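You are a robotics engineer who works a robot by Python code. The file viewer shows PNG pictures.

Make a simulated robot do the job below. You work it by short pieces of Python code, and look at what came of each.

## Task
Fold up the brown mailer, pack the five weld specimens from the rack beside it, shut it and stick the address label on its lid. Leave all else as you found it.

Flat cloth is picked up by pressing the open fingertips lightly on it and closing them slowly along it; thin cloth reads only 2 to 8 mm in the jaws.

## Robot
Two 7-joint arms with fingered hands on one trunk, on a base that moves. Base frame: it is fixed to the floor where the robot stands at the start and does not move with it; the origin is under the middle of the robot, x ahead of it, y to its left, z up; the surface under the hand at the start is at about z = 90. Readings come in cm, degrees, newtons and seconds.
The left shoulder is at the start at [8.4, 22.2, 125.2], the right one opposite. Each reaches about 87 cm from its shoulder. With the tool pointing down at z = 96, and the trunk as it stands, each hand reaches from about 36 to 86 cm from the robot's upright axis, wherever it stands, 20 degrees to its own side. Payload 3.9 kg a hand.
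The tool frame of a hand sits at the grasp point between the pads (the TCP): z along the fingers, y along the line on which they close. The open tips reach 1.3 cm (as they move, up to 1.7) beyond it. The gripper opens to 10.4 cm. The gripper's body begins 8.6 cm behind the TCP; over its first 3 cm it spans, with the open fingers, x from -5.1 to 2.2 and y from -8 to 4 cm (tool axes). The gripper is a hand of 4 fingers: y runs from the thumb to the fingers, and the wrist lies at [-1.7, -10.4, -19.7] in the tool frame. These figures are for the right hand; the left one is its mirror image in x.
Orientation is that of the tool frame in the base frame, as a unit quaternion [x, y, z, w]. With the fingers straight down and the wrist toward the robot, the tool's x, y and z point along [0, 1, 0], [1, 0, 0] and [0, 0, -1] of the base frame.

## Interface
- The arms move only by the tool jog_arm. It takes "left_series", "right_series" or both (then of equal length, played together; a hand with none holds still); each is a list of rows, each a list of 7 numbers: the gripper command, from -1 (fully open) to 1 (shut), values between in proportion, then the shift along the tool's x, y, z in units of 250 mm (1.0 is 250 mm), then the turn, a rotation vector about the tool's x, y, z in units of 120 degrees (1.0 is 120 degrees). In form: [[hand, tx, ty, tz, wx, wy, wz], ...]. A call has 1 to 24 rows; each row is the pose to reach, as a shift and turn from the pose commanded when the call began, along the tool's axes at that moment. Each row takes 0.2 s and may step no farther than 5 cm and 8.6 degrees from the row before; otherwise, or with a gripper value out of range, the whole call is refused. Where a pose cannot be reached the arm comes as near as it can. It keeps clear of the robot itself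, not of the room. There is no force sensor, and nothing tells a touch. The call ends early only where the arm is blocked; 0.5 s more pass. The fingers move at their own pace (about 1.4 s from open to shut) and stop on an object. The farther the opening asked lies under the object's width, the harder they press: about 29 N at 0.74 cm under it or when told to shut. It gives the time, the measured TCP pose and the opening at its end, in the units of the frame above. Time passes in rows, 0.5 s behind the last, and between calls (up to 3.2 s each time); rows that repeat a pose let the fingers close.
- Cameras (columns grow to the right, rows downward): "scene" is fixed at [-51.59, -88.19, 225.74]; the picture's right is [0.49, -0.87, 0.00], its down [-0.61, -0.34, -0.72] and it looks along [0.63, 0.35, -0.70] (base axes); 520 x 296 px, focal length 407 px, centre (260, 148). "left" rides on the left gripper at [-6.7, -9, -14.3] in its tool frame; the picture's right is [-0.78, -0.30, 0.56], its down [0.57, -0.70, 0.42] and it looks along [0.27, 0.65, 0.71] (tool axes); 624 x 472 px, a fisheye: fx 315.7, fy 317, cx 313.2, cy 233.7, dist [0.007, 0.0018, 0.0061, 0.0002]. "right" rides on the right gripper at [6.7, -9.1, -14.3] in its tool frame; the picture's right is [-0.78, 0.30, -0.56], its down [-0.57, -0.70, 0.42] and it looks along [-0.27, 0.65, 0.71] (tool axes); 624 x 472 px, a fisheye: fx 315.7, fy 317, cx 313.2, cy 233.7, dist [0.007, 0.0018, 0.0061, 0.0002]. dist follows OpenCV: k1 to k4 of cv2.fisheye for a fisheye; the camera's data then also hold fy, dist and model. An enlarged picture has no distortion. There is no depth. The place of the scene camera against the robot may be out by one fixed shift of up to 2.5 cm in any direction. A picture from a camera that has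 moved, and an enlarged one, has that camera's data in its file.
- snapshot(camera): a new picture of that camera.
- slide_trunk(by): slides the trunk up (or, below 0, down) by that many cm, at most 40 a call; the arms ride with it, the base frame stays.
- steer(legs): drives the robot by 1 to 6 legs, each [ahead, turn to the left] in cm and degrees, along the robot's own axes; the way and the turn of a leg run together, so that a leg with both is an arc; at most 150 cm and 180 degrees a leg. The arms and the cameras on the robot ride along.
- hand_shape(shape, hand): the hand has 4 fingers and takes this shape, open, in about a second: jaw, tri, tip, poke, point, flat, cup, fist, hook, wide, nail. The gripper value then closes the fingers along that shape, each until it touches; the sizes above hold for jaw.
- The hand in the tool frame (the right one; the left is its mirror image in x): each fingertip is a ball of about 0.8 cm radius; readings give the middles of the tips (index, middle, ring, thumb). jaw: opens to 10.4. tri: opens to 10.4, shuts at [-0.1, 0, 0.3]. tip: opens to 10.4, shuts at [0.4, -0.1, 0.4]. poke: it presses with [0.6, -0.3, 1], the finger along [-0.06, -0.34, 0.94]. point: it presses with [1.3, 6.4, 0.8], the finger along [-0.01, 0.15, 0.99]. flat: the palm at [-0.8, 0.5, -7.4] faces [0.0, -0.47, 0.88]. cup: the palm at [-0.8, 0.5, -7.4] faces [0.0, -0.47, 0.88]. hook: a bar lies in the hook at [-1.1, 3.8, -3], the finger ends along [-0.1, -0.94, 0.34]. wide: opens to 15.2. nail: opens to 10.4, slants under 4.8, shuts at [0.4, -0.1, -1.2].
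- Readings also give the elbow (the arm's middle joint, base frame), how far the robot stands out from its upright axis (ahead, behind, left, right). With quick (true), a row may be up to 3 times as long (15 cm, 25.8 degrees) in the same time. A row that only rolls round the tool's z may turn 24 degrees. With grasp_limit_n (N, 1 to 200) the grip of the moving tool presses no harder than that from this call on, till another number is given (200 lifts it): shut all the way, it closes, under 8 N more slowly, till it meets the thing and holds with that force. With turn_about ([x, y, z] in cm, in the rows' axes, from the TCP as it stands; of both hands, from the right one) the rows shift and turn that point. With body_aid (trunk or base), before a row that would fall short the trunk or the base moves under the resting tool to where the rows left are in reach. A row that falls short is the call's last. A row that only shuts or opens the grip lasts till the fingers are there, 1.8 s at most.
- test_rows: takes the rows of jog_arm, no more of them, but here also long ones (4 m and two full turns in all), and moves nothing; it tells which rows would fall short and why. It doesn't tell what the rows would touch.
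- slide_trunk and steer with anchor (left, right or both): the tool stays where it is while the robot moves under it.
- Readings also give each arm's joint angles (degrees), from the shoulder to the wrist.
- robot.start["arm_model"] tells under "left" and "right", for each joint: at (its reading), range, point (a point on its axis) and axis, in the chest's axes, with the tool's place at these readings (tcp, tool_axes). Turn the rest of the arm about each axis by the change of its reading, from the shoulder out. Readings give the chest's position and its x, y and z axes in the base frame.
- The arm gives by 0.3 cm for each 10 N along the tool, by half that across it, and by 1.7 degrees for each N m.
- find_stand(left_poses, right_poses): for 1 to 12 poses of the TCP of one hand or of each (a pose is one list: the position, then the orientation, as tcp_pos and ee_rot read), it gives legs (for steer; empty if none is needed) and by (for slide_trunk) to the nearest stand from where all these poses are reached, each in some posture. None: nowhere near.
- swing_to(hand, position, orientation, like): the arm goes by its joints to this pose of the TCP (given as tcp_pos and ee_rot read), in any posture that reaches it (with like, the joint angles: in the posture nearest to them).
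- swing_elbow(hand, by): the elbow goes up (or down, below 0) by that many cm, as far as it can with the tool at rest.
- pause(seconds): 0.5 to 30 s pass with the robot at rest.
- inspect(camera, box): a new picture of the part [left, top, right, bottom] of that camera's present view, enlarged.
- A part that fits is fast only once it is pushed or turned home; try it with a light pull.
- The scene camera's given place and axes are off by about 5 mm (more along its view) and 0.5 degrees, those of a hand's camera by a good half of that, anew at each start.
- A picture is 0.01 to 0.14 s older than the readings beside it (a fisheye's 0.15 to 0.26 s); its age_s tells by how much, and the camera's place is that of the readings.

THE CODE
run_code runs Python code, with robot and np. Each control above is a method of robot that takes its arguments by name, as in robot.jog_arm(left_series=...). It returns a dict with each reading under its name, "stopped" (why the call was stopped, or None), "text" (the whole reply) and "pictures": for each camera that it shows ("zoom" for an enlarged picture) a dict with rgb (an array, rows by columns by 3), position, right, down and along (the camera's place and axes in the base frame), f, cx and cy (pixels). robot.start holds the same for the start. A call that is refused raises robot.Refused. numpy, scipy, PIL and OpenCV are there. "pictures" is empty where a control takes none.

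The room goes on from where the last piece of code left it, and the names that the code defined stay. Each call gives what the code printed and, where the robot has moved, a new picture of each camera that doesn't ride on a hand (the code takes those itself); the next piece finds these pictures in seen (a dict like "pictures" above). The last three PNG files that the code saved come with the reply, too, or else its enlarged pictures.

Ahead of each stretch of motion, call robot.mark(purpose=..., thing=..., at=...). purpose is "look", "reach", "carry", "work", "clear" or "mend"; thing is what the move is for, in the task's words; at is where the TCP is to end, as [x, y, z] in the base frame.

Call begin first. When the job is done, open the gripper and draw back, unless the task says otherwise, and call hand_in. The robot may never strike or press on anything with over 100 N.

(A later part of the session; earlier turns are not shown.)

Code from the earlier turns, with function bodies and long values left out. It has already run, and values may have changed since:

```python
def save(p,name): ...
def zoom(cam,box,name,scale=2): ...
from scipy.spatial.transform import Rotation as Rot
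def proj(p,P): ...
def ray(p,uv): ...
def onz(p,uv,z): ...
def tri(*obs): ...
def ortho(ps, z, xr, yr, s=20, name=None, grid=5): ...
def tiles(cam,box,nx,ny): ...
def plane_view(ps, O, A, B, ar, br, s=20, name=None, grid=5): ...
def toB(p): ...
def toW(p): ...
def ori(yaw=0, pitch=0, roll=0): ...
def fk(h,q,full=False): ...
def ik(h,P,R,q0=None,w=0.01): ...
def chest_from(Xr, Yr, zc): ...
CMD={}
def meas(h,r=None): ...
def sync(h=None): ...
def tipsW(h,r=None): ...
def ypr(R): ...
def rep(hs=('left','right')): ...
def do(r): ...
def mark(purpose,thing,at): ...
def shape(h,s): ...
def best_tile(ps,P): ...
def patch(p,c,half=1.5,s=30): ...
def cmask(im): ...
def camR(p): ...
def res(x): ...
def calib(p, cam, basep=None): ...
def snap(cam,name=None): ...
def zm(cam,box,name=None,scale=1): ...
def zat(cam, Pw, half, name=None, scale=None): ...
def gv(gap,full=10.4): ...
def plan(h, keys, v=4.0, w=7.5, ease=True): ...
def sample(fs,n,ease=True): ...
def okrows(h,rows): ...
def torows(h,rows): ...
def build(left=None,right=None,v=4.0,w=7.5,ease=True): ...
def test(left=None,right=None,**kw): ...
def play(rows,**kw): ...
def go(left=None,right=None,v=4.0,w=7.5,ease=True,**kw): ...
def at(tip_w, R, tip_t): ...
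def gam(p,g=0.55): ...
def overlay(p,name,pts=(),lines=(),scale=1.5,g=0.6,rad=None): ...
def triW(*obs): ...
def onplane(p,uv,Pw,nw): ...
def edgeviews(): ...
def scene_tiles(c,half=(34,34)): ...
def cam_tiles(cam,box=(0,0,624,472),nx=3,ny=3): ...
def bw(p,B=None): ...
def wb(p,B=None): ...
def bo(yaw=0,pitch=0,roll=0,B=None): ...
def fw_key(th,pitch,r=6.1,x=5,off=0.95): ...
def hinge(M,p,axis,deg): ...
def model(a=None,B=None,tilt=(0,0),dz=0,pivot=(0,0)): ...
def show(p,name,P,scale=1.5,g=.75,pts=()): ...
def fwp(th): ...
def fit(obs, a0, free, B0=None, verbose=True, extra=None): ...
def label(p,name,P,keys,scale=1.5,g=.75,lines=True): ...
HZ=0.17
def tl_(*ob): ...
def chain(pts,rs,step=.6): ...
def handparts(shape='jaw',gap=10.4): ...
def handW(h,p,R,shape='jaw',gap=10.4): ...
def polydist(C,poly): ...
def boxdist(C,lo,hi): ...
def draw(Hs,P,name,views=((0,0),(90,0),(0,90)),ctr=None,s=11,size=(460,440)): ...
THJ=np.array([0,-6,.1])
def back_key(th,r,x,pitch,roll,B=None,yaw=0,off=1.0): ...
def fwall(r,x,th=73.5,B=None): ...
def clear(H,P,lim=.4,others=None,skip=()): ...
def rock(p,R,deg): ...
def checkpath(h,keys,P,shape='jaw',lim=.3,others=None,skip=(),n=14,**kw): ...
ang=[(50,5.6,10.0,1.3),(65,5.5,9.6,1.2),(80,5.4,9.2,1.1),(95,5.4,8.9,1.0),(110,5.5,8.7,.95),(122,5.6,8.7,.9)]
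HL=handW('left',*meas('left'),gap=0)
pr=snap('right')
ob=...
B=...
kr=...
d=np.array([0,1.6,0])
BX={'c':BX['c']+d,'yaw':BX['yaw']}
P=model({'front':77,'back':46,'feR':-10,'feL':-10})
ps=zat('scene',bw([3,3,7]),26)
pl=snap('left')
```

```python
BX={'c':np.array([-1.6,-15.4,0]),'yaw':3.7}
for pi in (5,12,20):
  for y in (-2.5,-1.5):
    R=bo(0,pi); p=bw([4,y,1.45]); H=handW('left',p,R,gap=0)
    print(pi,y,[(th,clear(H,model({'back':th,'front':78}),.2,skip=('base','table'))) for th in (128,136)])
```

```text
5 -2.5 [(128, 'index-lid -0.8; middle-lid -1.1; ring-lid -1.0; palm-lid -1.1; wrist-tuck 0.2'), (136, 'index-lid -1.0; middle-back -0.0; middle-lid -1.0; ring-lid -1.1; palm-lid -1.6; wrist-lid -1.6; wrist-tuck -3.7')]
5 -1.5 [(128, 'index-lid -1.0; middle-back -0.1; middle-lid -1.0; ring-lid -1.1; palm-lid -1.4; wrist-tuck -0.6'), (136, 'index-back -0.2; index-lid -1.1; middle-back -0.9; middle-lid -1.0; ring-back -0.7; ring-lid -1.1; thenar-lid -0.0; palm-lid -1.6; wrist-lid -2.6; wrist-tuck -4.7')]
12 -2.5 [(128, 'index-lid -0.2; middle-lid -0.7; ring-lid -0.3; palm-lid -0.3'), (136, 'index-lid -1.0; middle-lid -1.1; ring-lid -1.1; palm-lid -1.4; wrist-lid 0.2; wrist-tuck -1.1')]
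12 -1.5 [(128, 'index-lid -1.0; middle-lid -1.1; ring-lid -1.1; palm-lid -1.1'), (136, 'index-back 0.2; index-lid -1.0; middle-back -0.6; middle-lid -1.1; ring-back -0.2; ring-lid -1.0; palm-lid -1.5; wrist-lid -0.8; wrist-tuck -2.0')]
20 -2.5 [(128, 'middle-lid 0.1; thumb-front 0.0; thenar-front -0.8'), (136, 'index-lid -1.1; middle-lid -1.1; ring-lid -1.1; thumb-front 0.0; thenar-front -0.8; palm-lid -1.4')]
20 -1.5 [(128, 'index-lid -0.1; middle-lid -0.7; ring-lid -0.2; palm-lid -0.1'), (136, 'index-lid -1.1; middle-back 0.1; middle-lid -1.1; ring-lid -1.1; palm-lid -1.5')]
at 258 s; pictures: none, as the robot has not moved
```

```python
pL_,RL_=CMD['left']
Rh=bo(0,12)
mark('reach','brown mailer: hold the floor down',bw([4,-2.6,.8]))
go([(pL_,RL_,gv(2.0))],grasp_limit_n=200)
kl=[(pL_+[0,-1.2,5.5],RL_),(bw([4,-6.5,10]),bo(0,14),gv(1.0)),(bw([4,-2.9,7.5]),Rh,gv(.3)),(bw([4,-2.6,2.6]),Rh),(bw([4,-2.6,.8]),Rh,None,.9)]
checkpath('left',kl,model({'front':78,'back':47}),skip=('base','table'))
go(kl,v=3); rep(['left'])
P=model({'front':77,'back':47,'feR':-10,'feL':-10}); ps=zat('scene',bw([3,3,7]),26); pl=snap('left'); show(ps,'z1.png',P,2.2); show(pl,'l.png',P,1.5);
```

```text
left t=0.77 [ 4.  -2.6  1.8] thenar-front 0.2
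  left t=0.85 [ 4.  -2.6  1.3] thenar-front 0.1
  left t=0.92 [ 4.  -2.6  0.9] thenar-front -0.0
  left t=1.00 [ 4.  -2.6  0.8] thenar-front -0.0
left tcp [  2.51 -17.98   1.56] ypr [ 3.6 12.5 -0.6] dev [-0.05 -0.24  0.76] 0.9 gap 0.22 jaw
   tips(tool) [[-0.85, 0.9, 0.49], [1.16, 0.85, 0.44], [3.05, 1.0, 0.02], [0.02, -0.59, 0.24]] 
   tips(W) [[3.3, -16.94, 1.29], [1.3, -17.12, 1.3], [-0.59, -17.18, 1.72], [2.53, -18.5, 1.2]] 
   q [16.0, 23.7, -52.8, 115.3, -17.1, -82.1, 65.3] elbow [-25. -52.   9.]
at 262 s; pictures: scene, z1.png, l.png
```

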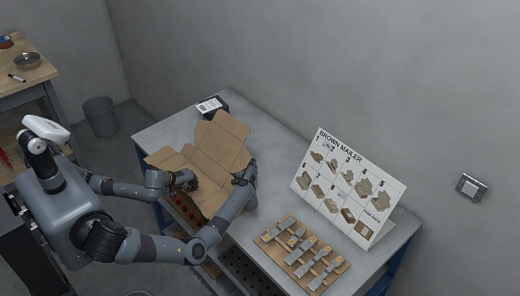

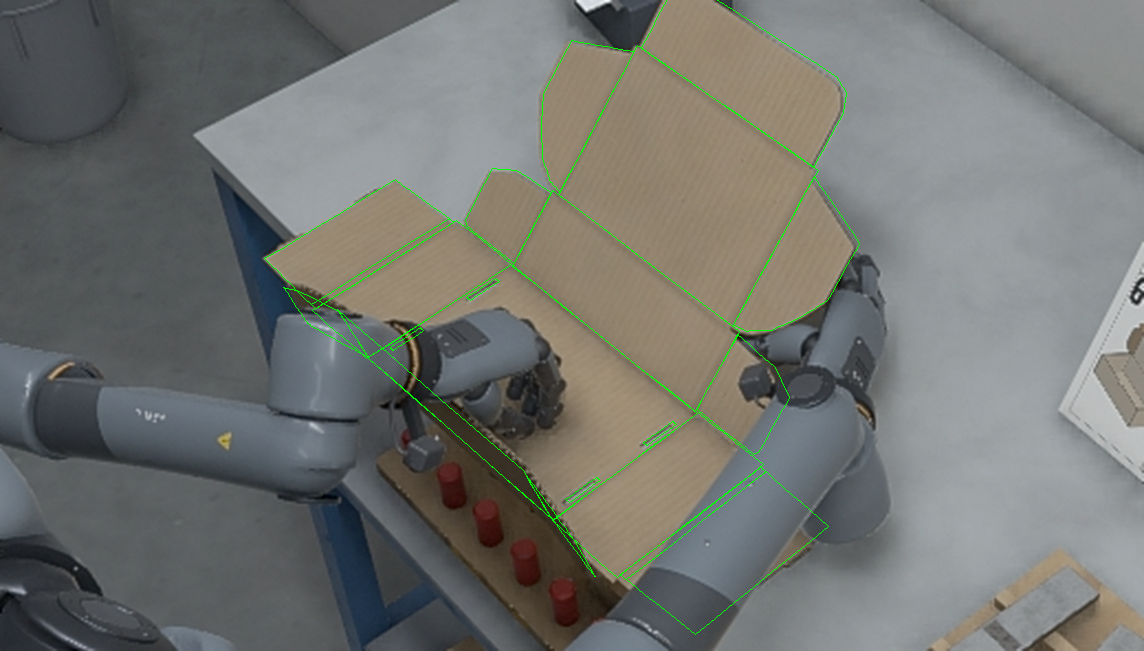

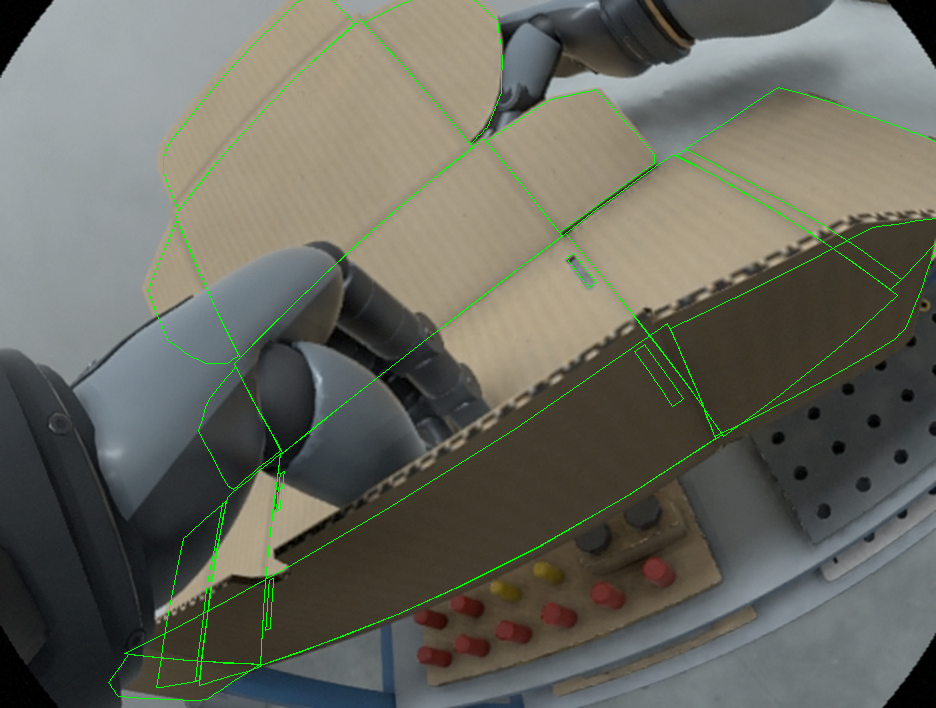

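```python
ang=[(52,5.7,9.9,1.3),(66,5.8,9.5,1.2),(80,6.0,9.1,1.1),(95,6.0,8.8,1.0),(110,6.0,8.6,.9),(124,6.0,8.6,.8),(136,6.0,8.6,.75)]
kr=[back_key(th,r,x,14,68,off=o) for th,r,x,o in ang]
mark('work','brown mailer: crease the back wall',kr[-1][0])
go(None,kr,v=1.2); rep()
P=model({'front':82,'back':132,'lid':-10}); ps=zat('scene',bw([3,0,8]),24); pl=snap('left'); pr=snap('right'); show(ps,'z1.png',P,2.2); show(pl,'l.png',P,1.5); show(pr,'r.png',P,1.5);
```

```text
left tcp [  2.46 -17.61   1.84] ypr [ 3.6 12.6 -0.7] dev [-0.1   0.12  1.04] 1.0 gap 0.42 jaw
   tips(tool) [[-0.85, 0.9, 0.49], [1.16, 0.85, 0.44], [3.05, 1.0, 0.02], [0.01, -0.92, 0.22]] 
   tips(W) [[3.25, -16.58, 1.57], [1.25, -16.76, 1.58], [-0.64, -16.82, 2.0], [2.51, -18.46, 1.42]] 
   q [16.1, 23.8, -52.6, 115.3, -17.3, -82.0, 65.4] elbow [-25. -52.   9.]
right tcp [ 6.54 -5.1   6.9 ] ypr [ 3.5 14.  68.1] dev [0.08 0.3  0.6 ] 0.2 gap 9.46 jaw
   tips(tool) [[1.2, 5.82, 0.27], [-1.04, 5.96, 0.45], [-3.52, 5.98, -0.02], [0.32, -5.31, 0.35]] 
   tips(W) [[5.52, 0.25, 9.29], [6.14, 0.95, 7.25], [7.47, 1.57, 5.19], [6.42, -10.3, 5.77]] 
   q [31.8, 40.6, -42.3, 92.1, 104.3, -13.5, 11.4] elbow [ 44. -45.  17.]
at 266 s; pictures: scene, z1.png, l.png, r.png
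```

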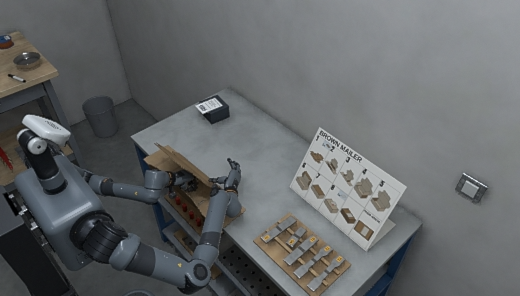

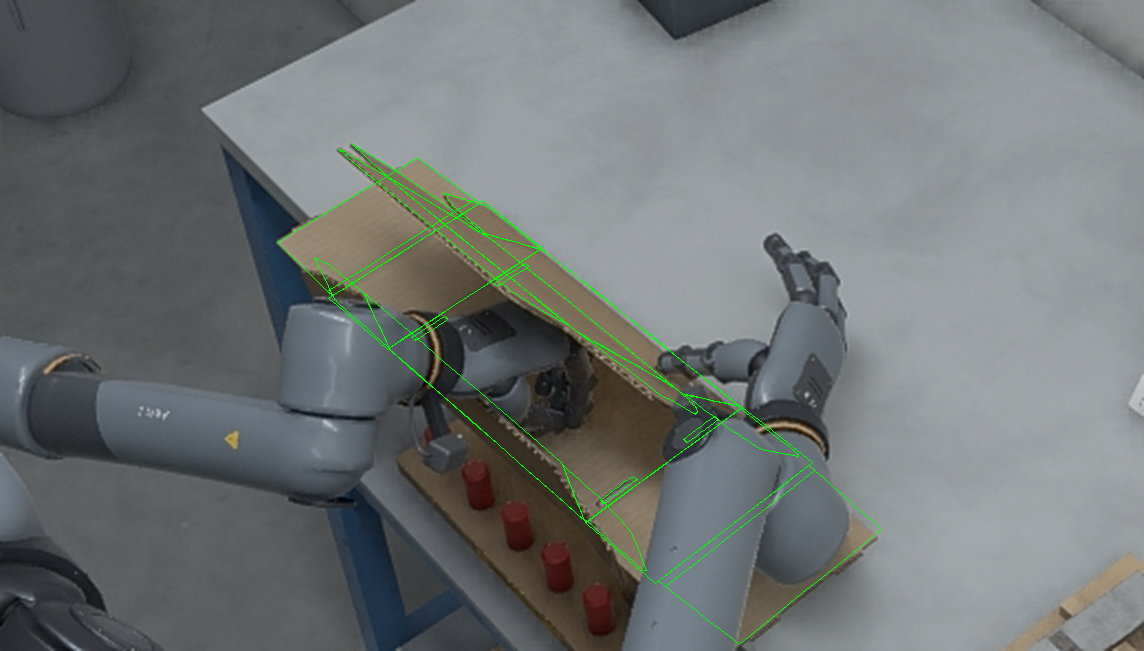

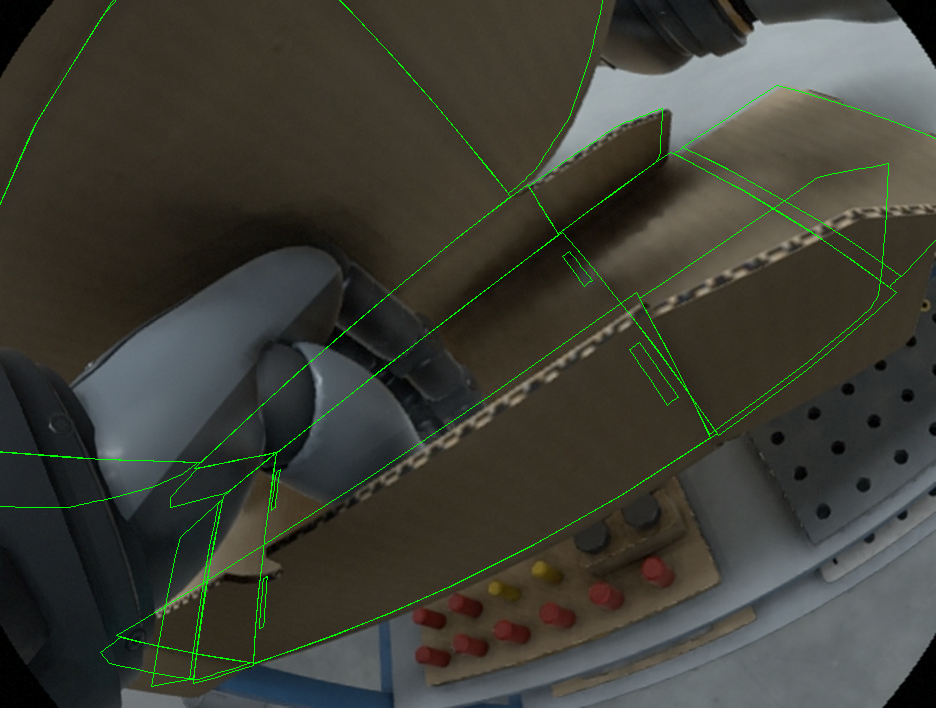

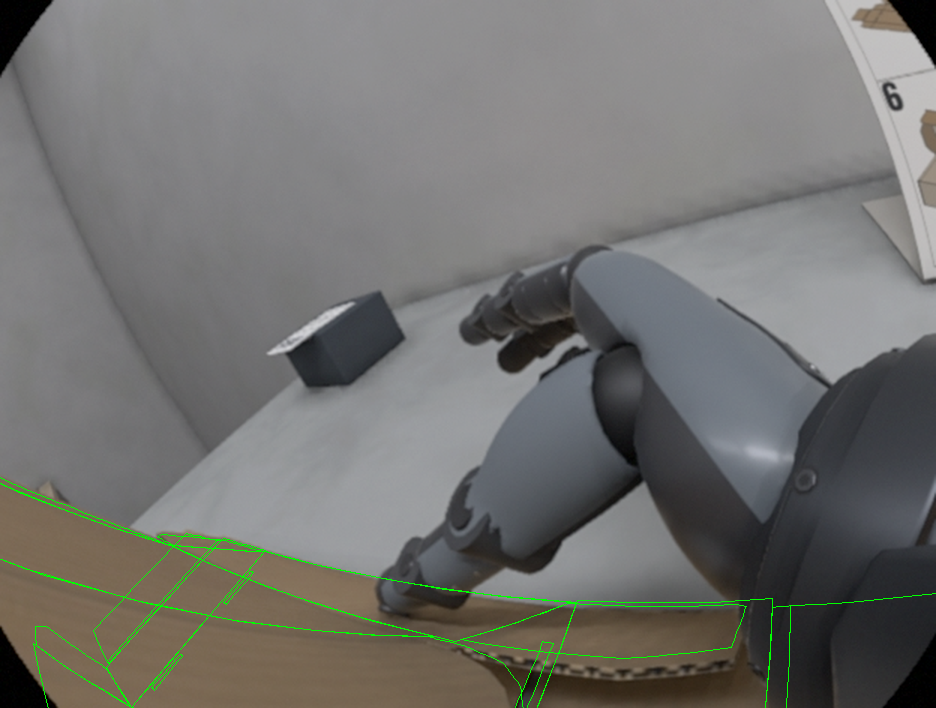

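```python
go(None,[back_key(145,6.0,8.6,14,68,off=.75)],v=.6); rep()
print(np.round(wb(tipsW('right')[3]),2))
do(robot.pause(seconds=30)); rep(['right']); print(np.round(wb(tipsW('right')[3]),2))
do(robot.pause(seconds=15))
kr=[back_key(th,r,x,14,68,off=o) for th,r,x,o in [(125,6.0,8.6,1.0),(105,5.8,8.8,1.1),(85,5.6,9.2,1.2),(70,5.4,9.7,1.3),(58,5.3,10.3,1.4)]]
mark('work','brown mailer: let the back wall spring back',kr[-1][0])
go(None,kr,v=2); rep()
P=model({'front':79,'back':66,'lid':-3,'feR':-10,'feL':-10}); ps=zat('scene',bw([3,3,9]),26); pl=snap('left'); pr=snap('right'); show(ps,'z1.png',P,2.2); show(pl,'l.png',P,1.5); show(pr,'r.png',P,1.5);
```

```text
left tcp [  2.65 -17.91   1.49] ypr [ 3.6 12.5 -0.8] dev [ 0.09 -0.17  0.69] 1.0 gap 0.5 jaw
   tips(tool) [[-0.7, 0.87, 0.35], [1.09, 0.76, 0.29], [3.05, 1.0, 0.02], [-0.02, -0.31, 0.03]] 
   tips(W) [[3.29, -16.95, 1.35], [1.51, -17.17, 1.36], [-0.46, -17.11, 1.65], [2.69, -18.21, 1.39]] 
   q [15.6, 23.9, -53.1, 115.4, -17.7, -81.7, 65.8] elbow [-25. -52.   8.]
right tcp [ 6.58 -5.6   6.6 ] ypr [ 3.2 14.1 68.3] dev [0.07 0.48 0.96] 0.5 gap 9.42 jaw
   tips(tool) [[1.2, 5.82, 0.27], [-1.04, 5.96, 0.45], [-3.52, 5.98, -0.02], [0.2, -5.65, 0.24]] 
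   tips(W) [[5.58, -0.25, 9.0], [6.2, 0.44, 6.95], [7.52, 1.06, 4.89], [6.59, -11.11, 5.32]] 
   q [30.8, 40.7, -42.2, 92.9, 104.2, -13.1, 11.2] elbow [ 44. -45.  17.]
[8.45 3.75 5.32]
right tcp [ 6.62 -5.73  6.4 ] ypr [ 3.3 13.7 68.5] dev [0.11 0.35 0.76] 0.6 gap 9.49 jaw
   tips(tool) [[1.2, 5.82, 0.27], [-1.04, 5.96, 0.45], [-3.52, 5.98, -0.02], [0.1, -5.63, 0.29]] 
   tips(W) [[5.62, -0.37, 8.77], [6.23, 0.31, 6.71], [7.55, 0.92, 4.64], [6.63, -11.21, 5.05]] 
   q [30.8, 41.0, -42.5, 93.2, 104.1, -12.8, 11.7] elbow [ 44. -45.  17.]
[8.49 3.65 5.05]
left tcp [  2.45 -17.48   1.8 ] ypr [ 3.7 12.7 -0.8] dev [-0.11  0.25  1.  ] 1.1 gap 0.42 jaw
   tips(tool) [[-0.85, 1.05, 0.39], [1.08, 0.92, 0.35], [3.05, 1.0, 0.02], [-0.09, -0.68, 0.15]] 
   tips(W) [[3.23, -16.32, 1.66], [1.31, -16.58, 1.65], [-0.66, -16.69, 1.96], [2.58, -18.11, 1.51]] 
   q [16.2, 23.8, -52.6, 115.0, -17.4, -81.8, 65.5] elbow [-25. -52.   9.]
right tcp [7.62 2.54 5.48] ypr [ 3.8 13.9 68. ] dev [-0.04  0.05  0.14] 0.2 gap 9.42 jaw
   tips(tool) [[1.2, 5.82, 0.27], [-1.04, 5.96, 0.45], [-3.52, 5.98, -0.02], [0.0, -6.02, 0.03]] 
   tips(W) [[6.56, 7.89, 7.86], [7.19, 8.59, 5.81], [8.52, 9.2, 3.75], [7.98, -3.29, 4.03]] 
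   q [39.4, 25.3, -28.5, 64.4, 111.9, -31.0, -8.8] elbow [ 37. -41.  16.]
at 319 s; pictures: scene, z1.png, l.png, r.png
```

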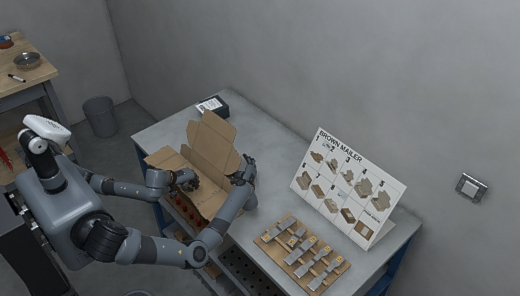

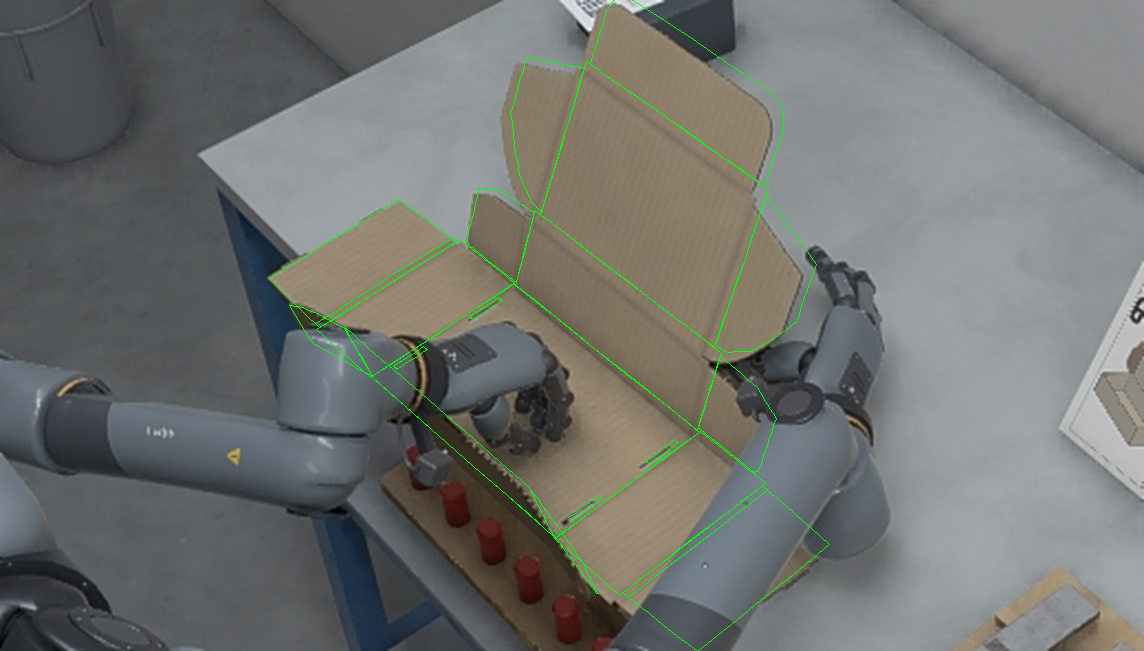

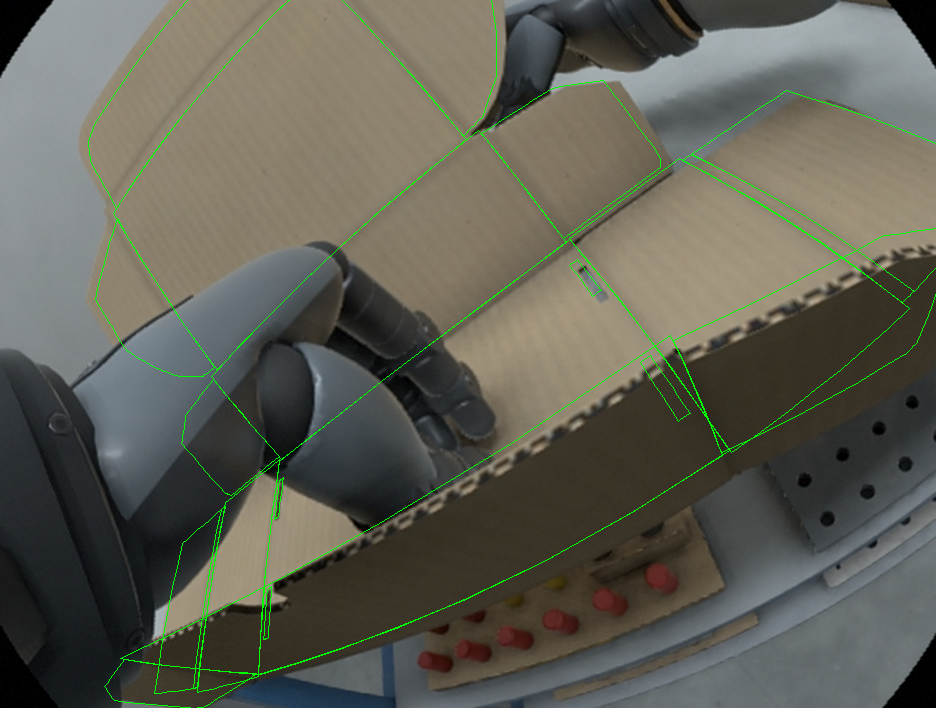

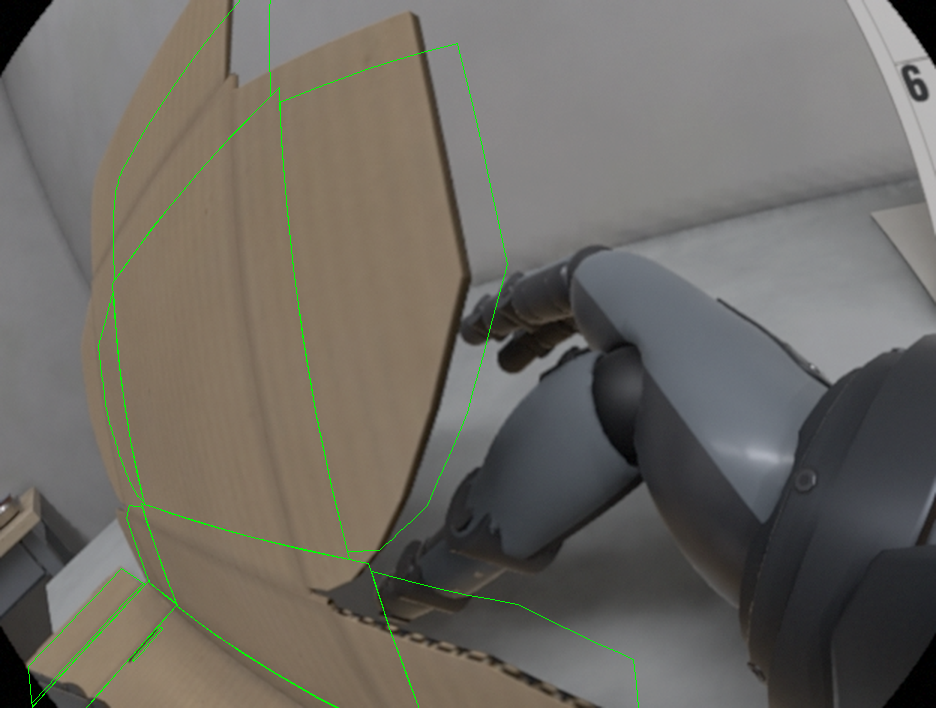

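```python
for i in range(4):
    r=do(robot.pause(seconds=0.5)); print(np.round(meas('left')[0]-CMD['left'][0],2),r['left_joint angles'],r['left_fingertips'][0],r['left_fingertips'][3],r['chest position'])
ob=[(ps,2.2,'slotR0',0,(563,522)),(ps,2.2,'slotR1',0,(640,467)),(ps,2.2,'slotR1',2,(672,449)),(ps,2.2,'inL',1,(268,277)),(ps,2.2,'inL',2,(398,199)),(ps,2.2,'dustR',5,(803,274)),(ps,2.2,'dustL',5,(516,63)),(ps,2.2,'lid',2,(754,197)),(ps,2.2,'feL',3,(292,305)),
(pl,1.5,'inR',2,(800,96)),(pl,1.5,'beR',3,(619,81)),(pl,1.5,'beR',2,(671,168)),(pl,1.5,'front',2,(676,349)),(pl,1.5,'slotR1',2,(584,266)),
(pr,1.5,'dustR',5,(413,12)),(pr,1.5,'lid',2,(232,73)),(pr,1.5,'dustR',4,(466,277)),(pr,1.5,'back',2,(328,598))]
S,B,P=fit(ob,{'front':78,'back':70,'lid':-5,'feL':-10},['cx','cy','yaw','back','lid','beR','front','feL']); BX=B
tl=tipsW('left'); overlay(zat('scene',tl.mean(0),3.5),'z1.png',scale=2,g=.55); overlay(zat('left',tl[0],3),'z2.png',g=.55);
```

```text
[-0.07  0.22  1.03] [16.2, 23.7, -52.6, 115.1, -17.3, -81.8, 65.5] [-0.85, 1.05, 0.39] [0.07, -0.89, 0.19] [-16.41, 5.78, 124.81]
[-0.08  0.15  1.1 ] [16.3, 23.7, -52.6, 115.2, -17.3, -81.9, 65.5] [-0.85, 1.05, 0.39] [0.07, -0.79, 0.24] [-16.51, 5.69, 124.74]
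[-0.14  0.27  0.93] [16.2, 23.7, -52.6, 115.1, -17.3, -81.8, 65.5] [-0.85, 1.05, 0.39] [-0.02, -0.77, 0.19] [-16.47, 5.69, 124.74]
[-0.15  0.27  0.93] [16.2, 23.7, -52.6, 115.1, -17.3, -81.8, 65.5] [-0.85, 1.05, 0.39] [-0.02, -0.77, 0.19] [-16.47, 5.69, 124.74]
{'cx': -1.56, 'cy': -15.88, 'yaw': 2.76, 'back': 73.31, 'lid': -9.14, 'beR': 2.3, 'front': 81.41, 'feL': -9.44} res [0.13 0.07 0.1  0.07 0.17 0.15 0.1  0.12 0.29 0.16 0.23 0.38 0.04 0.07
 0.05 0.18 0.05 0.15]
at 327 s; pictures: scene, z1.png, z2.png
```

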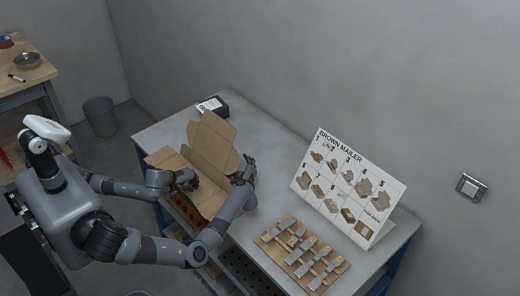

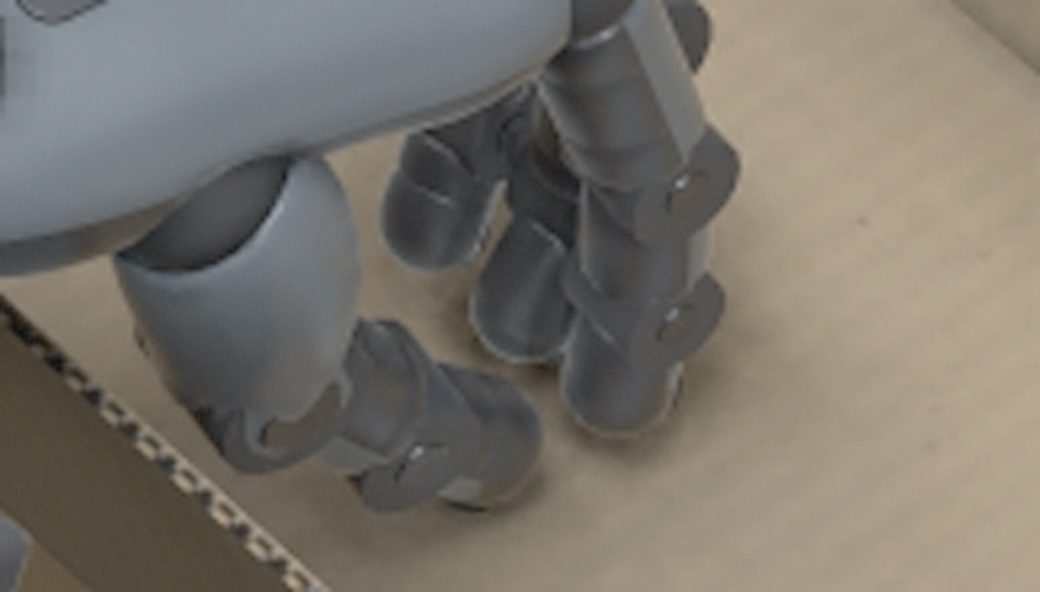

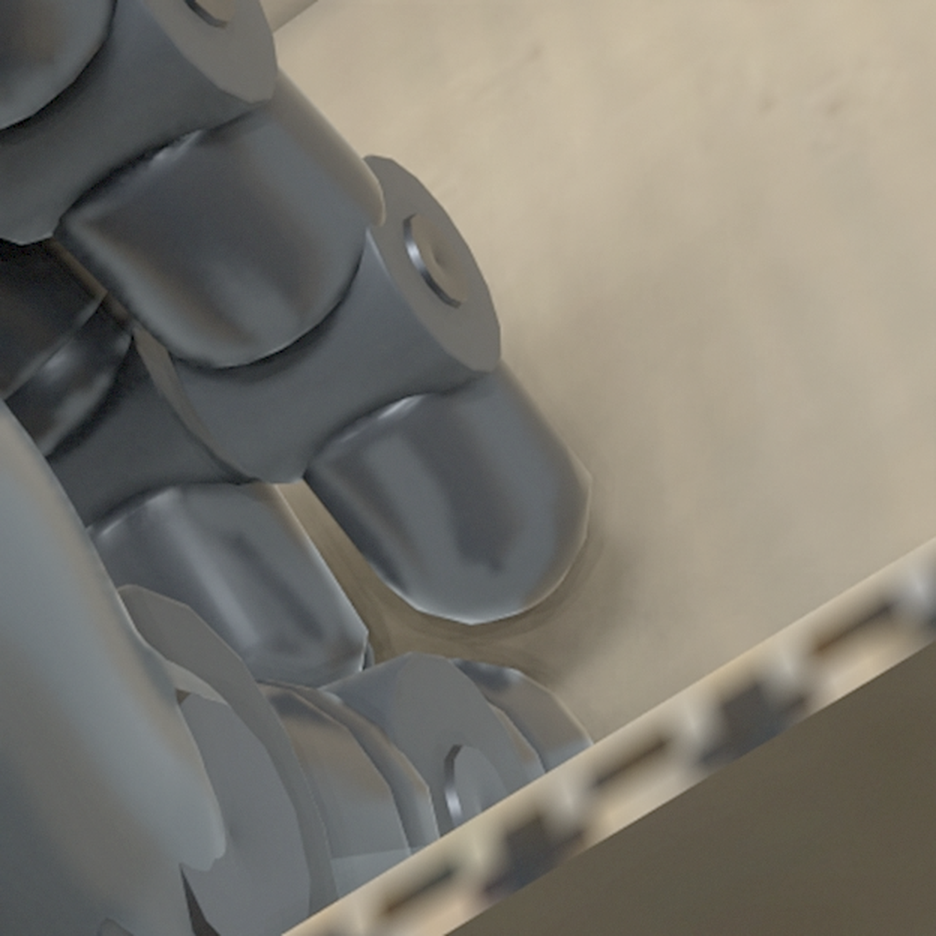

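```python
Rh=bo(-60,3)
mark('reach','brown mailer: hold the floor down',bw([-3,-1.0,.8]))
kl=[(CMD['left'][0]+[-.5,.6,2.6],bo(-5,10)),(bw([-3,-1.0,3.2]),Rh)]
kr=[back_key(66,5.3,9.6,14,68,off=1.25),(back_key(75,5.2,9.2,14,68,off=1.15)[0]+[0,-1.9,0],bo(0,14,68))]
checkpath('left',kl,model(S),skip=('base','table'))
go(kl,[back_key(66,5.3,9.6,14,68,off=1.25)])
go(None,kr[1:],v=.7)
go([(bw([-3,-1.0,.75]),Rh)],v=1); rep()
B={'c':BX['c']+[0,-1.3,0],'yaw':1.0}
P=model(dict(S,back=78),B); ps=zat('scene',bw([3,3,9]),26); pl=snap('left'); pr=snap('right'); show(ps,'z1.png',P,2.2); show(pl,'l.png',P,1.5); show(pr,'r.png',P,1.5);
```

```text
left t=0.00 [ 4.  -2.1  0.8] thenar-front 0.1
left tcp [ -4.56 -16.99   1.65] ypr [-57.2   3.3   0.6] dev [-0.05  0.03  0.9 ] 0.7 gap 0.52 jaw
   tips(tool) [[-0.85, 1.05, 0.39], [1.08, 0.92, 0.35], [3.05, 1.0, 0.02], [0.02, -1.02, 0.25]] 
   tips(W) [[-3.2, -17.12, 1.31], [-4.36, -15.57, 1.37], [-5.37, -13.89, 1.72], [-5.41, -17.52, 1.34]] 
   q [25.2, 54.3, -40.6, 118.7, 59.5, -54.6, -3.8] elbow [-38. -49.  20.]
right tcp [ 6.89 -1.73  6.45] ypr [ 3.2 13.9 68. ] dev [-0.08 -0.1   0.14] 0.4 gap 9.4 jaw
   tips(tool) [[1.2, 5.82, 0.27], [-1.04, 5.96, 0.45], [-3.52, 5.98, -0.02], [-0.06, -5.95, 0.07]] 
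   tips(W) [[5.89, 3.63, 8.83], [6.53, 4.32, 6.79], [7.86, 4.93, 4.73], [7.17, -7.47, 4.94]] 
   q [34.2, 34.3, -37.0, 81.7, 108.5, -20.4, 3.1] elbow [ 41. -43.  16.]
at 334 s; pictures: scene, z1.png, l.png, r.png
```

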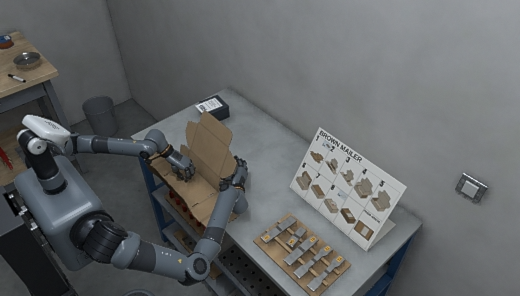

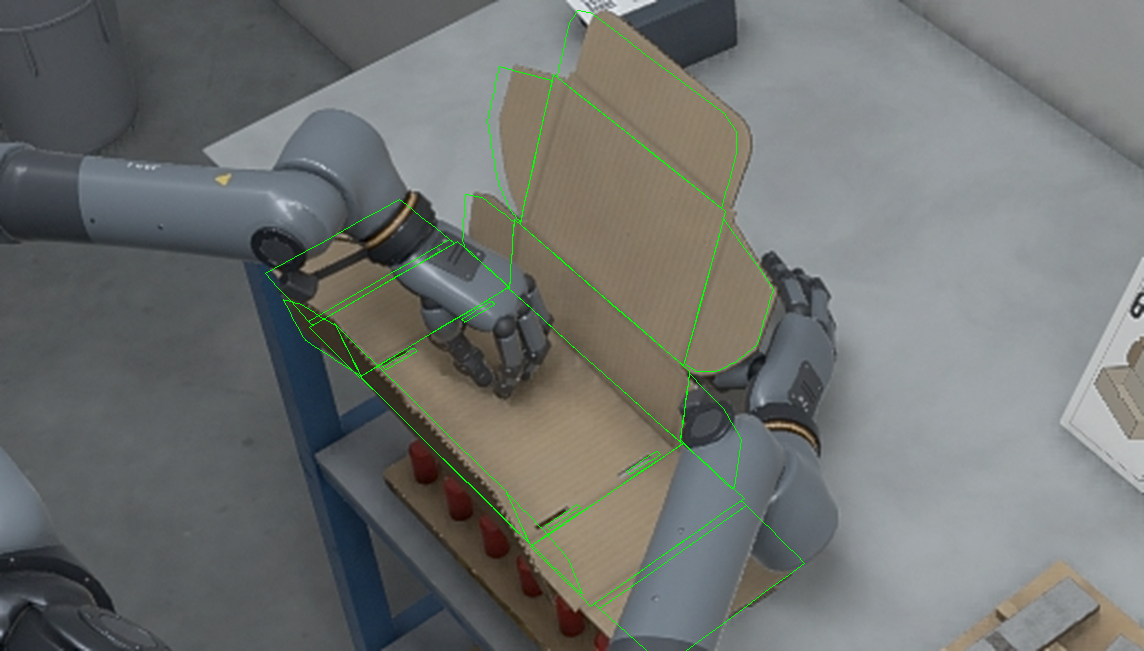

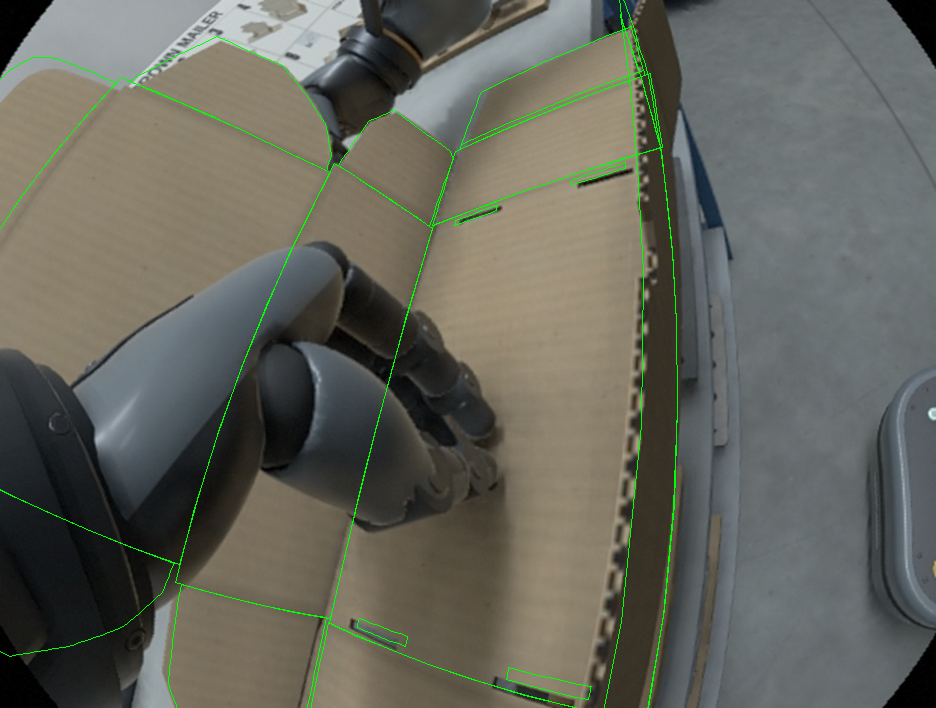

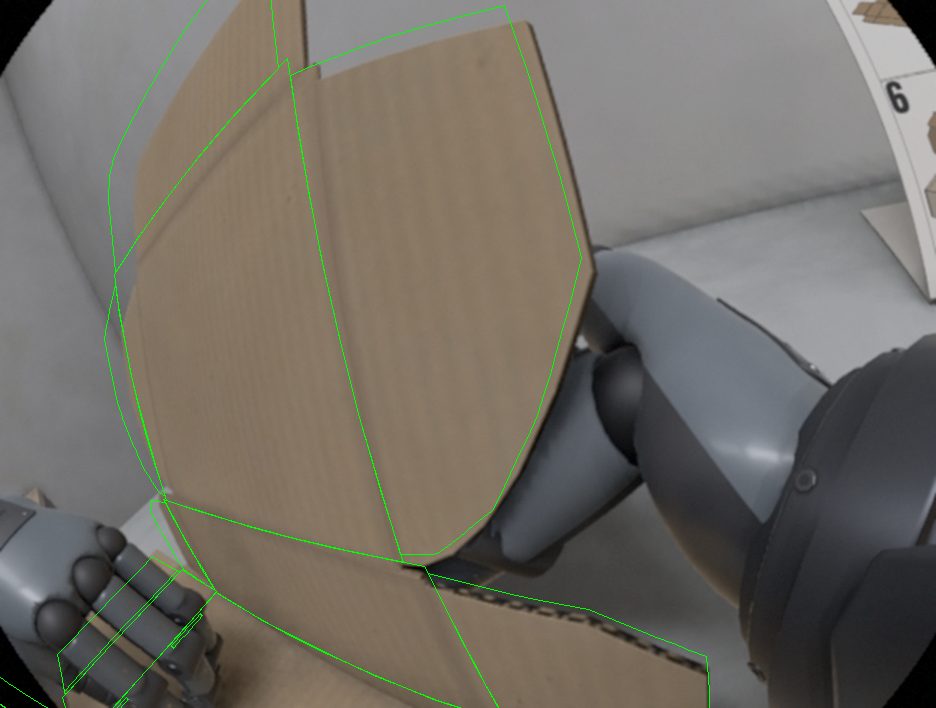

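```python
ob=[(ps,2.2,'slotR0',0,(535,528)),(ps,2.2,'slotR1',0,(620,475)),(ps,2.2,'dustR',5,(777,289)),(ps,2.2,'dustL',5,(513,67)),(ps,2.2,'lid',2,(731,214)),
(pl,1.5,'inR',2,(483,93)),(pl,1.5,'beR',3,(395,112)),(pl,1.5,'beR',2,(454,156)),(pl,1.5,'slotR1',3,(459,224)),(pl,1.5,'slotR1',1,(500,206)),(pl,1.5,'slotR0',3,(578,188)),(pl,1.5,'slotL0',3,(497,677)),(pl,1.5,'slotL1',3,(352,619)),(pl,1.5,'dustR',5,(218,41)),(pl,1.5,'front',2,(640,88)),
(pr,1.5,'dustR',5,(527,20)),(pr,1.5,'lid',2,(316,63)),(pr,1.5,'dustR',4,(594,273)),(pr,1.5,'back',2,(428,575))]
S,B,P=fit(ob,{'front':81,'back':76,'lid':-9,'feL':-10,'feR':-10},['cx','cy','yaw','back','lid','beR','front']); BX=B
def frame(n,a,B=None):
    B=B or BX; g=lambda k:a.get(k,0)
    M=np.eye(4); M[:3,:3]=Rot.from_euler('z',B['yaw'],degrees=True).as_matrix(); M[:3,3]=B['c']
    s=1 if n[-1]=='R' else -1; ax=[0,-s,0]; e=n[-1]
    if n=='base': return M
    if n=='front' or n[:2]=='fe':
        F=hinge(M,[0,-7.45,HZ],[-1,0,0],g('front')); return F if n=='front' else hinge(F,[s*11.6,0,HZ],ax,g(n))
    if n[:4]=='side' or n[:3]=='top' or n[:2]=='in':
        F=hinge(M,[s*11.85,0,HZ],ax,g('side'+e))
        if n[:4]=='side': return F
        F=hinge(F,[s*19.45,0,HZ],ax,g('top'+e))
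        return F if n[:3]=='top' else hinge(F,[s*20.1,0,HZ],ax,g('in'+e))
    F=hinge(M,[0,7.45,HZ],[1,0,0],g('back'))
    if n=='back': return F
    if n[:2]=='be': return hinge(F,[s*11.6,0,HZ],ax,g(n))
    F=hinge(F,[0,14.95,HZ],[1,0,0],g('lid'))
    if n=='lid': return F
    return hinge(F,[0,29.4,HZ],[1,0,0],g('tuck')) if n=='tuck' else hinge(F,[s*10.8,0,HZ],ax,g(n))
def onpanel(n,a,x,y,off=1.0,B=None):
    # point at flat place x,y of panel n, off cm on its outer side
    return (frame(n,a,B)@np.array([x,y,HZ-off,1]))[:3]
A=dict(S); HL=handW('left',*meas('left'),gap=.4)
for pi,ro,yw in[(14,68,0),(14,62,-12)]:
  R=bo(yw,pi,ro); print(pi,ro,yw)
  for ph in (0,25,50,75,100,120,138):
    a=dict(A,beR=ph); p=at(onpanel('beR',a,17.0,7.45+3.4,1.0),R,THJ); print('  ',ph,np.round(wb(p+R@THJ),1),clear(handW('right',p,R),model(a),.3,HL))
```

```text
{'cx': -1.86, 'cy': -17.25, 'yaw': -0.74, 'back': 75.91, 'lid': -10.33, 'beR': -2.05, 'front': 90.7} res [0.3  0.2  0.15 0.28 0.24 0.69 0.04 0.27 0.1  0.14 0.   0.12 0.12 0.1
 2.96 0.12 0.15 0.13 0.16]
14 68 0
   0 [17.   9.2  3.2] thumb-beR -0.2
   25 [16.9  6.9  3.8] thumb-beR 0.1
   50 [15.8  4.9  4.3] thumb-beR 0.1
   75 [14.   3.5  4.7] thumb-beR 0.1
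   100 [11.6  3.   4.8] index-dustR 0.1; thumb-beR 0.1
   120 [9.8 3.3 4.7] index-dustR -0.8; thumb-beR 0.1
   138 [8.3 4.1 4.5] index-dustR -0.4; thumb-beR 0.1; palm-dustR -0.9
14 62 -12
   0 [17.   9.2  3.2] thumb-beR -0.7
   25 [16.9  6.9  3.8] thumb-beR 0.0
   50 [15.8  4.9  4.3] thumb-beR 0.1
   75 [14.   3.5  4.7] thumb-beR 0.1
   100 [11.6  3.   4.8] index-dustR 0.1; thumb-beR 0.1
   120 [9.8 3.3 4.7] index-dustR -1.0; thumb-beR 0.1
   138 [8.3 4.1 4.5] index-dustR -1.1; thumb-beR 0.1
at 334 s; pictures: none, as the robot has not moved
```

```python
import inspect as _i
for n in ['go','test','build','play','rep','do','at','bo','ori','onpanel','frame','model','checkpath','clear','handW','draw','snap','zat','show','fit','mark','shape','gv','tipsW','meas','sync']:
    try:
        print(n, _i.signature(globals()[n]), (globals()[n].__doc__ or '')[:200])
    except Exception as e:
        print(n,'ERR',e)
print(A, BX)
rep()
```

```text
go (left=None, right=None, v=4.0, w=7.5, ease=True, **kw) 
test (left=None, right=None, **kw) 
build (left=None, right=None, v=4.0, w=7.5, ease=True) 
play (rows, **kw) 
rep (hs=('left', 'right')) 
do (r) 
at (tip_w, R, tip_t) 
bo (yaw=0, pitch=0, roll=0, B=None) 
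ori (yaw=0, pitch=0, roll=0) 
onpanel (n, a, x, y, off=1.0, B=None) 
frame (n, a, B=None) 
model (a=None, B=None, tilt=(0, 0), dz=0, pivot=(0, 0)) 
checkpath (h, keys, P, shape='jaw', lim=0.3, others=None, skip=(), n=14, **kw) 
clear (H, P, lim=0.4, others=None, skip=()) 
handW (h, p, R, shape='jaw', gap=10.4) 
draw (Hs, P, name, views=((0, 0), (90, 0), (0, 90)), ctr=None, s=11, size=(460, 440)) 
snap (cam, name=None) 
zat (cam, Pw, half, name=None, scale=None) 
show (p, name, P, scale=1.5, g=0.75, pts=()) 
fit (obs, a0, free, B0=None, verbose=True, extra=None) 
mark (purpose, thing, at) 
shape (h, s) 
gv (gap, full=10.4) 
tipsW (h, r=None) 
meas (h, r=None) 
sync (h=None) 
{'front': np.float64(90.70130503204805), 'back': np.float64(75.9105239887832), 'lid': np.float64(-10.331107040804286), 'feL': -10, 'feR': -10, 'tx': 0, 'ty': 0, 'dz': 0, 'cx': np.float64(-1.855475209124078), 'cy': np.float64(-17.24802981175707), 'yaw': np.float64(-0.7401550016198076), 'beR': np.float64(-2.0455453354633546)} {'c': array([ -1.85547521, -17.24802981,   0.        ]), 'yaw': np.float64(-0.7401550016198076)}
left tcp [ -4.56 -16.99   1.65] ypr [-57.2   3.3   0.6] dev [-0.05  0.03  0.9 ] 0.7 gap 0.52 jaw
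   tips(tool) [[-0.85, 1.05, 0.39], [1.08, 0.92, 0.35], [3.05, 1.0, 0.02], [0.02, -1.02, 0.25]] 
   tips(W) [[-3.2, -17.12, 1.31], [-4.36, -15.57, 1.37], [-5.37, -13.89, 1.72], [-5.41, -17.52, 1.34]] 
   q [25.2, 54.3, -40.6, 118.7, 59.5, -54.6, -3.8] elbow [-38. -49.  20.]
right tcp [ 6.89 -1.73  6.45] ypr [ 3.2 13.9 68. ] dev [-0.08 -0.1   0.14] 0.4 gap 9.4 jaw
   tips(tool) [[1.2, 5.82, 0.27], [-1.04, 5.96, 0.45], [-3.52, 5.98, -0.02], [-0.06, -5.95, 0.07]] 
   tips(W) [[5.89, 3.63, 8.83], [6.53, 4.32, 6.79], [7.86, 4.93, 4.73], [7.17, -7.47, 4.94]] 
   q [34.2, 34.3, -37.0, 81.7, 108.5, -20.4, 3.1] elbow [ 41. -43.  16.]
at 334 s; pictures: none, as the robot has not moved
```

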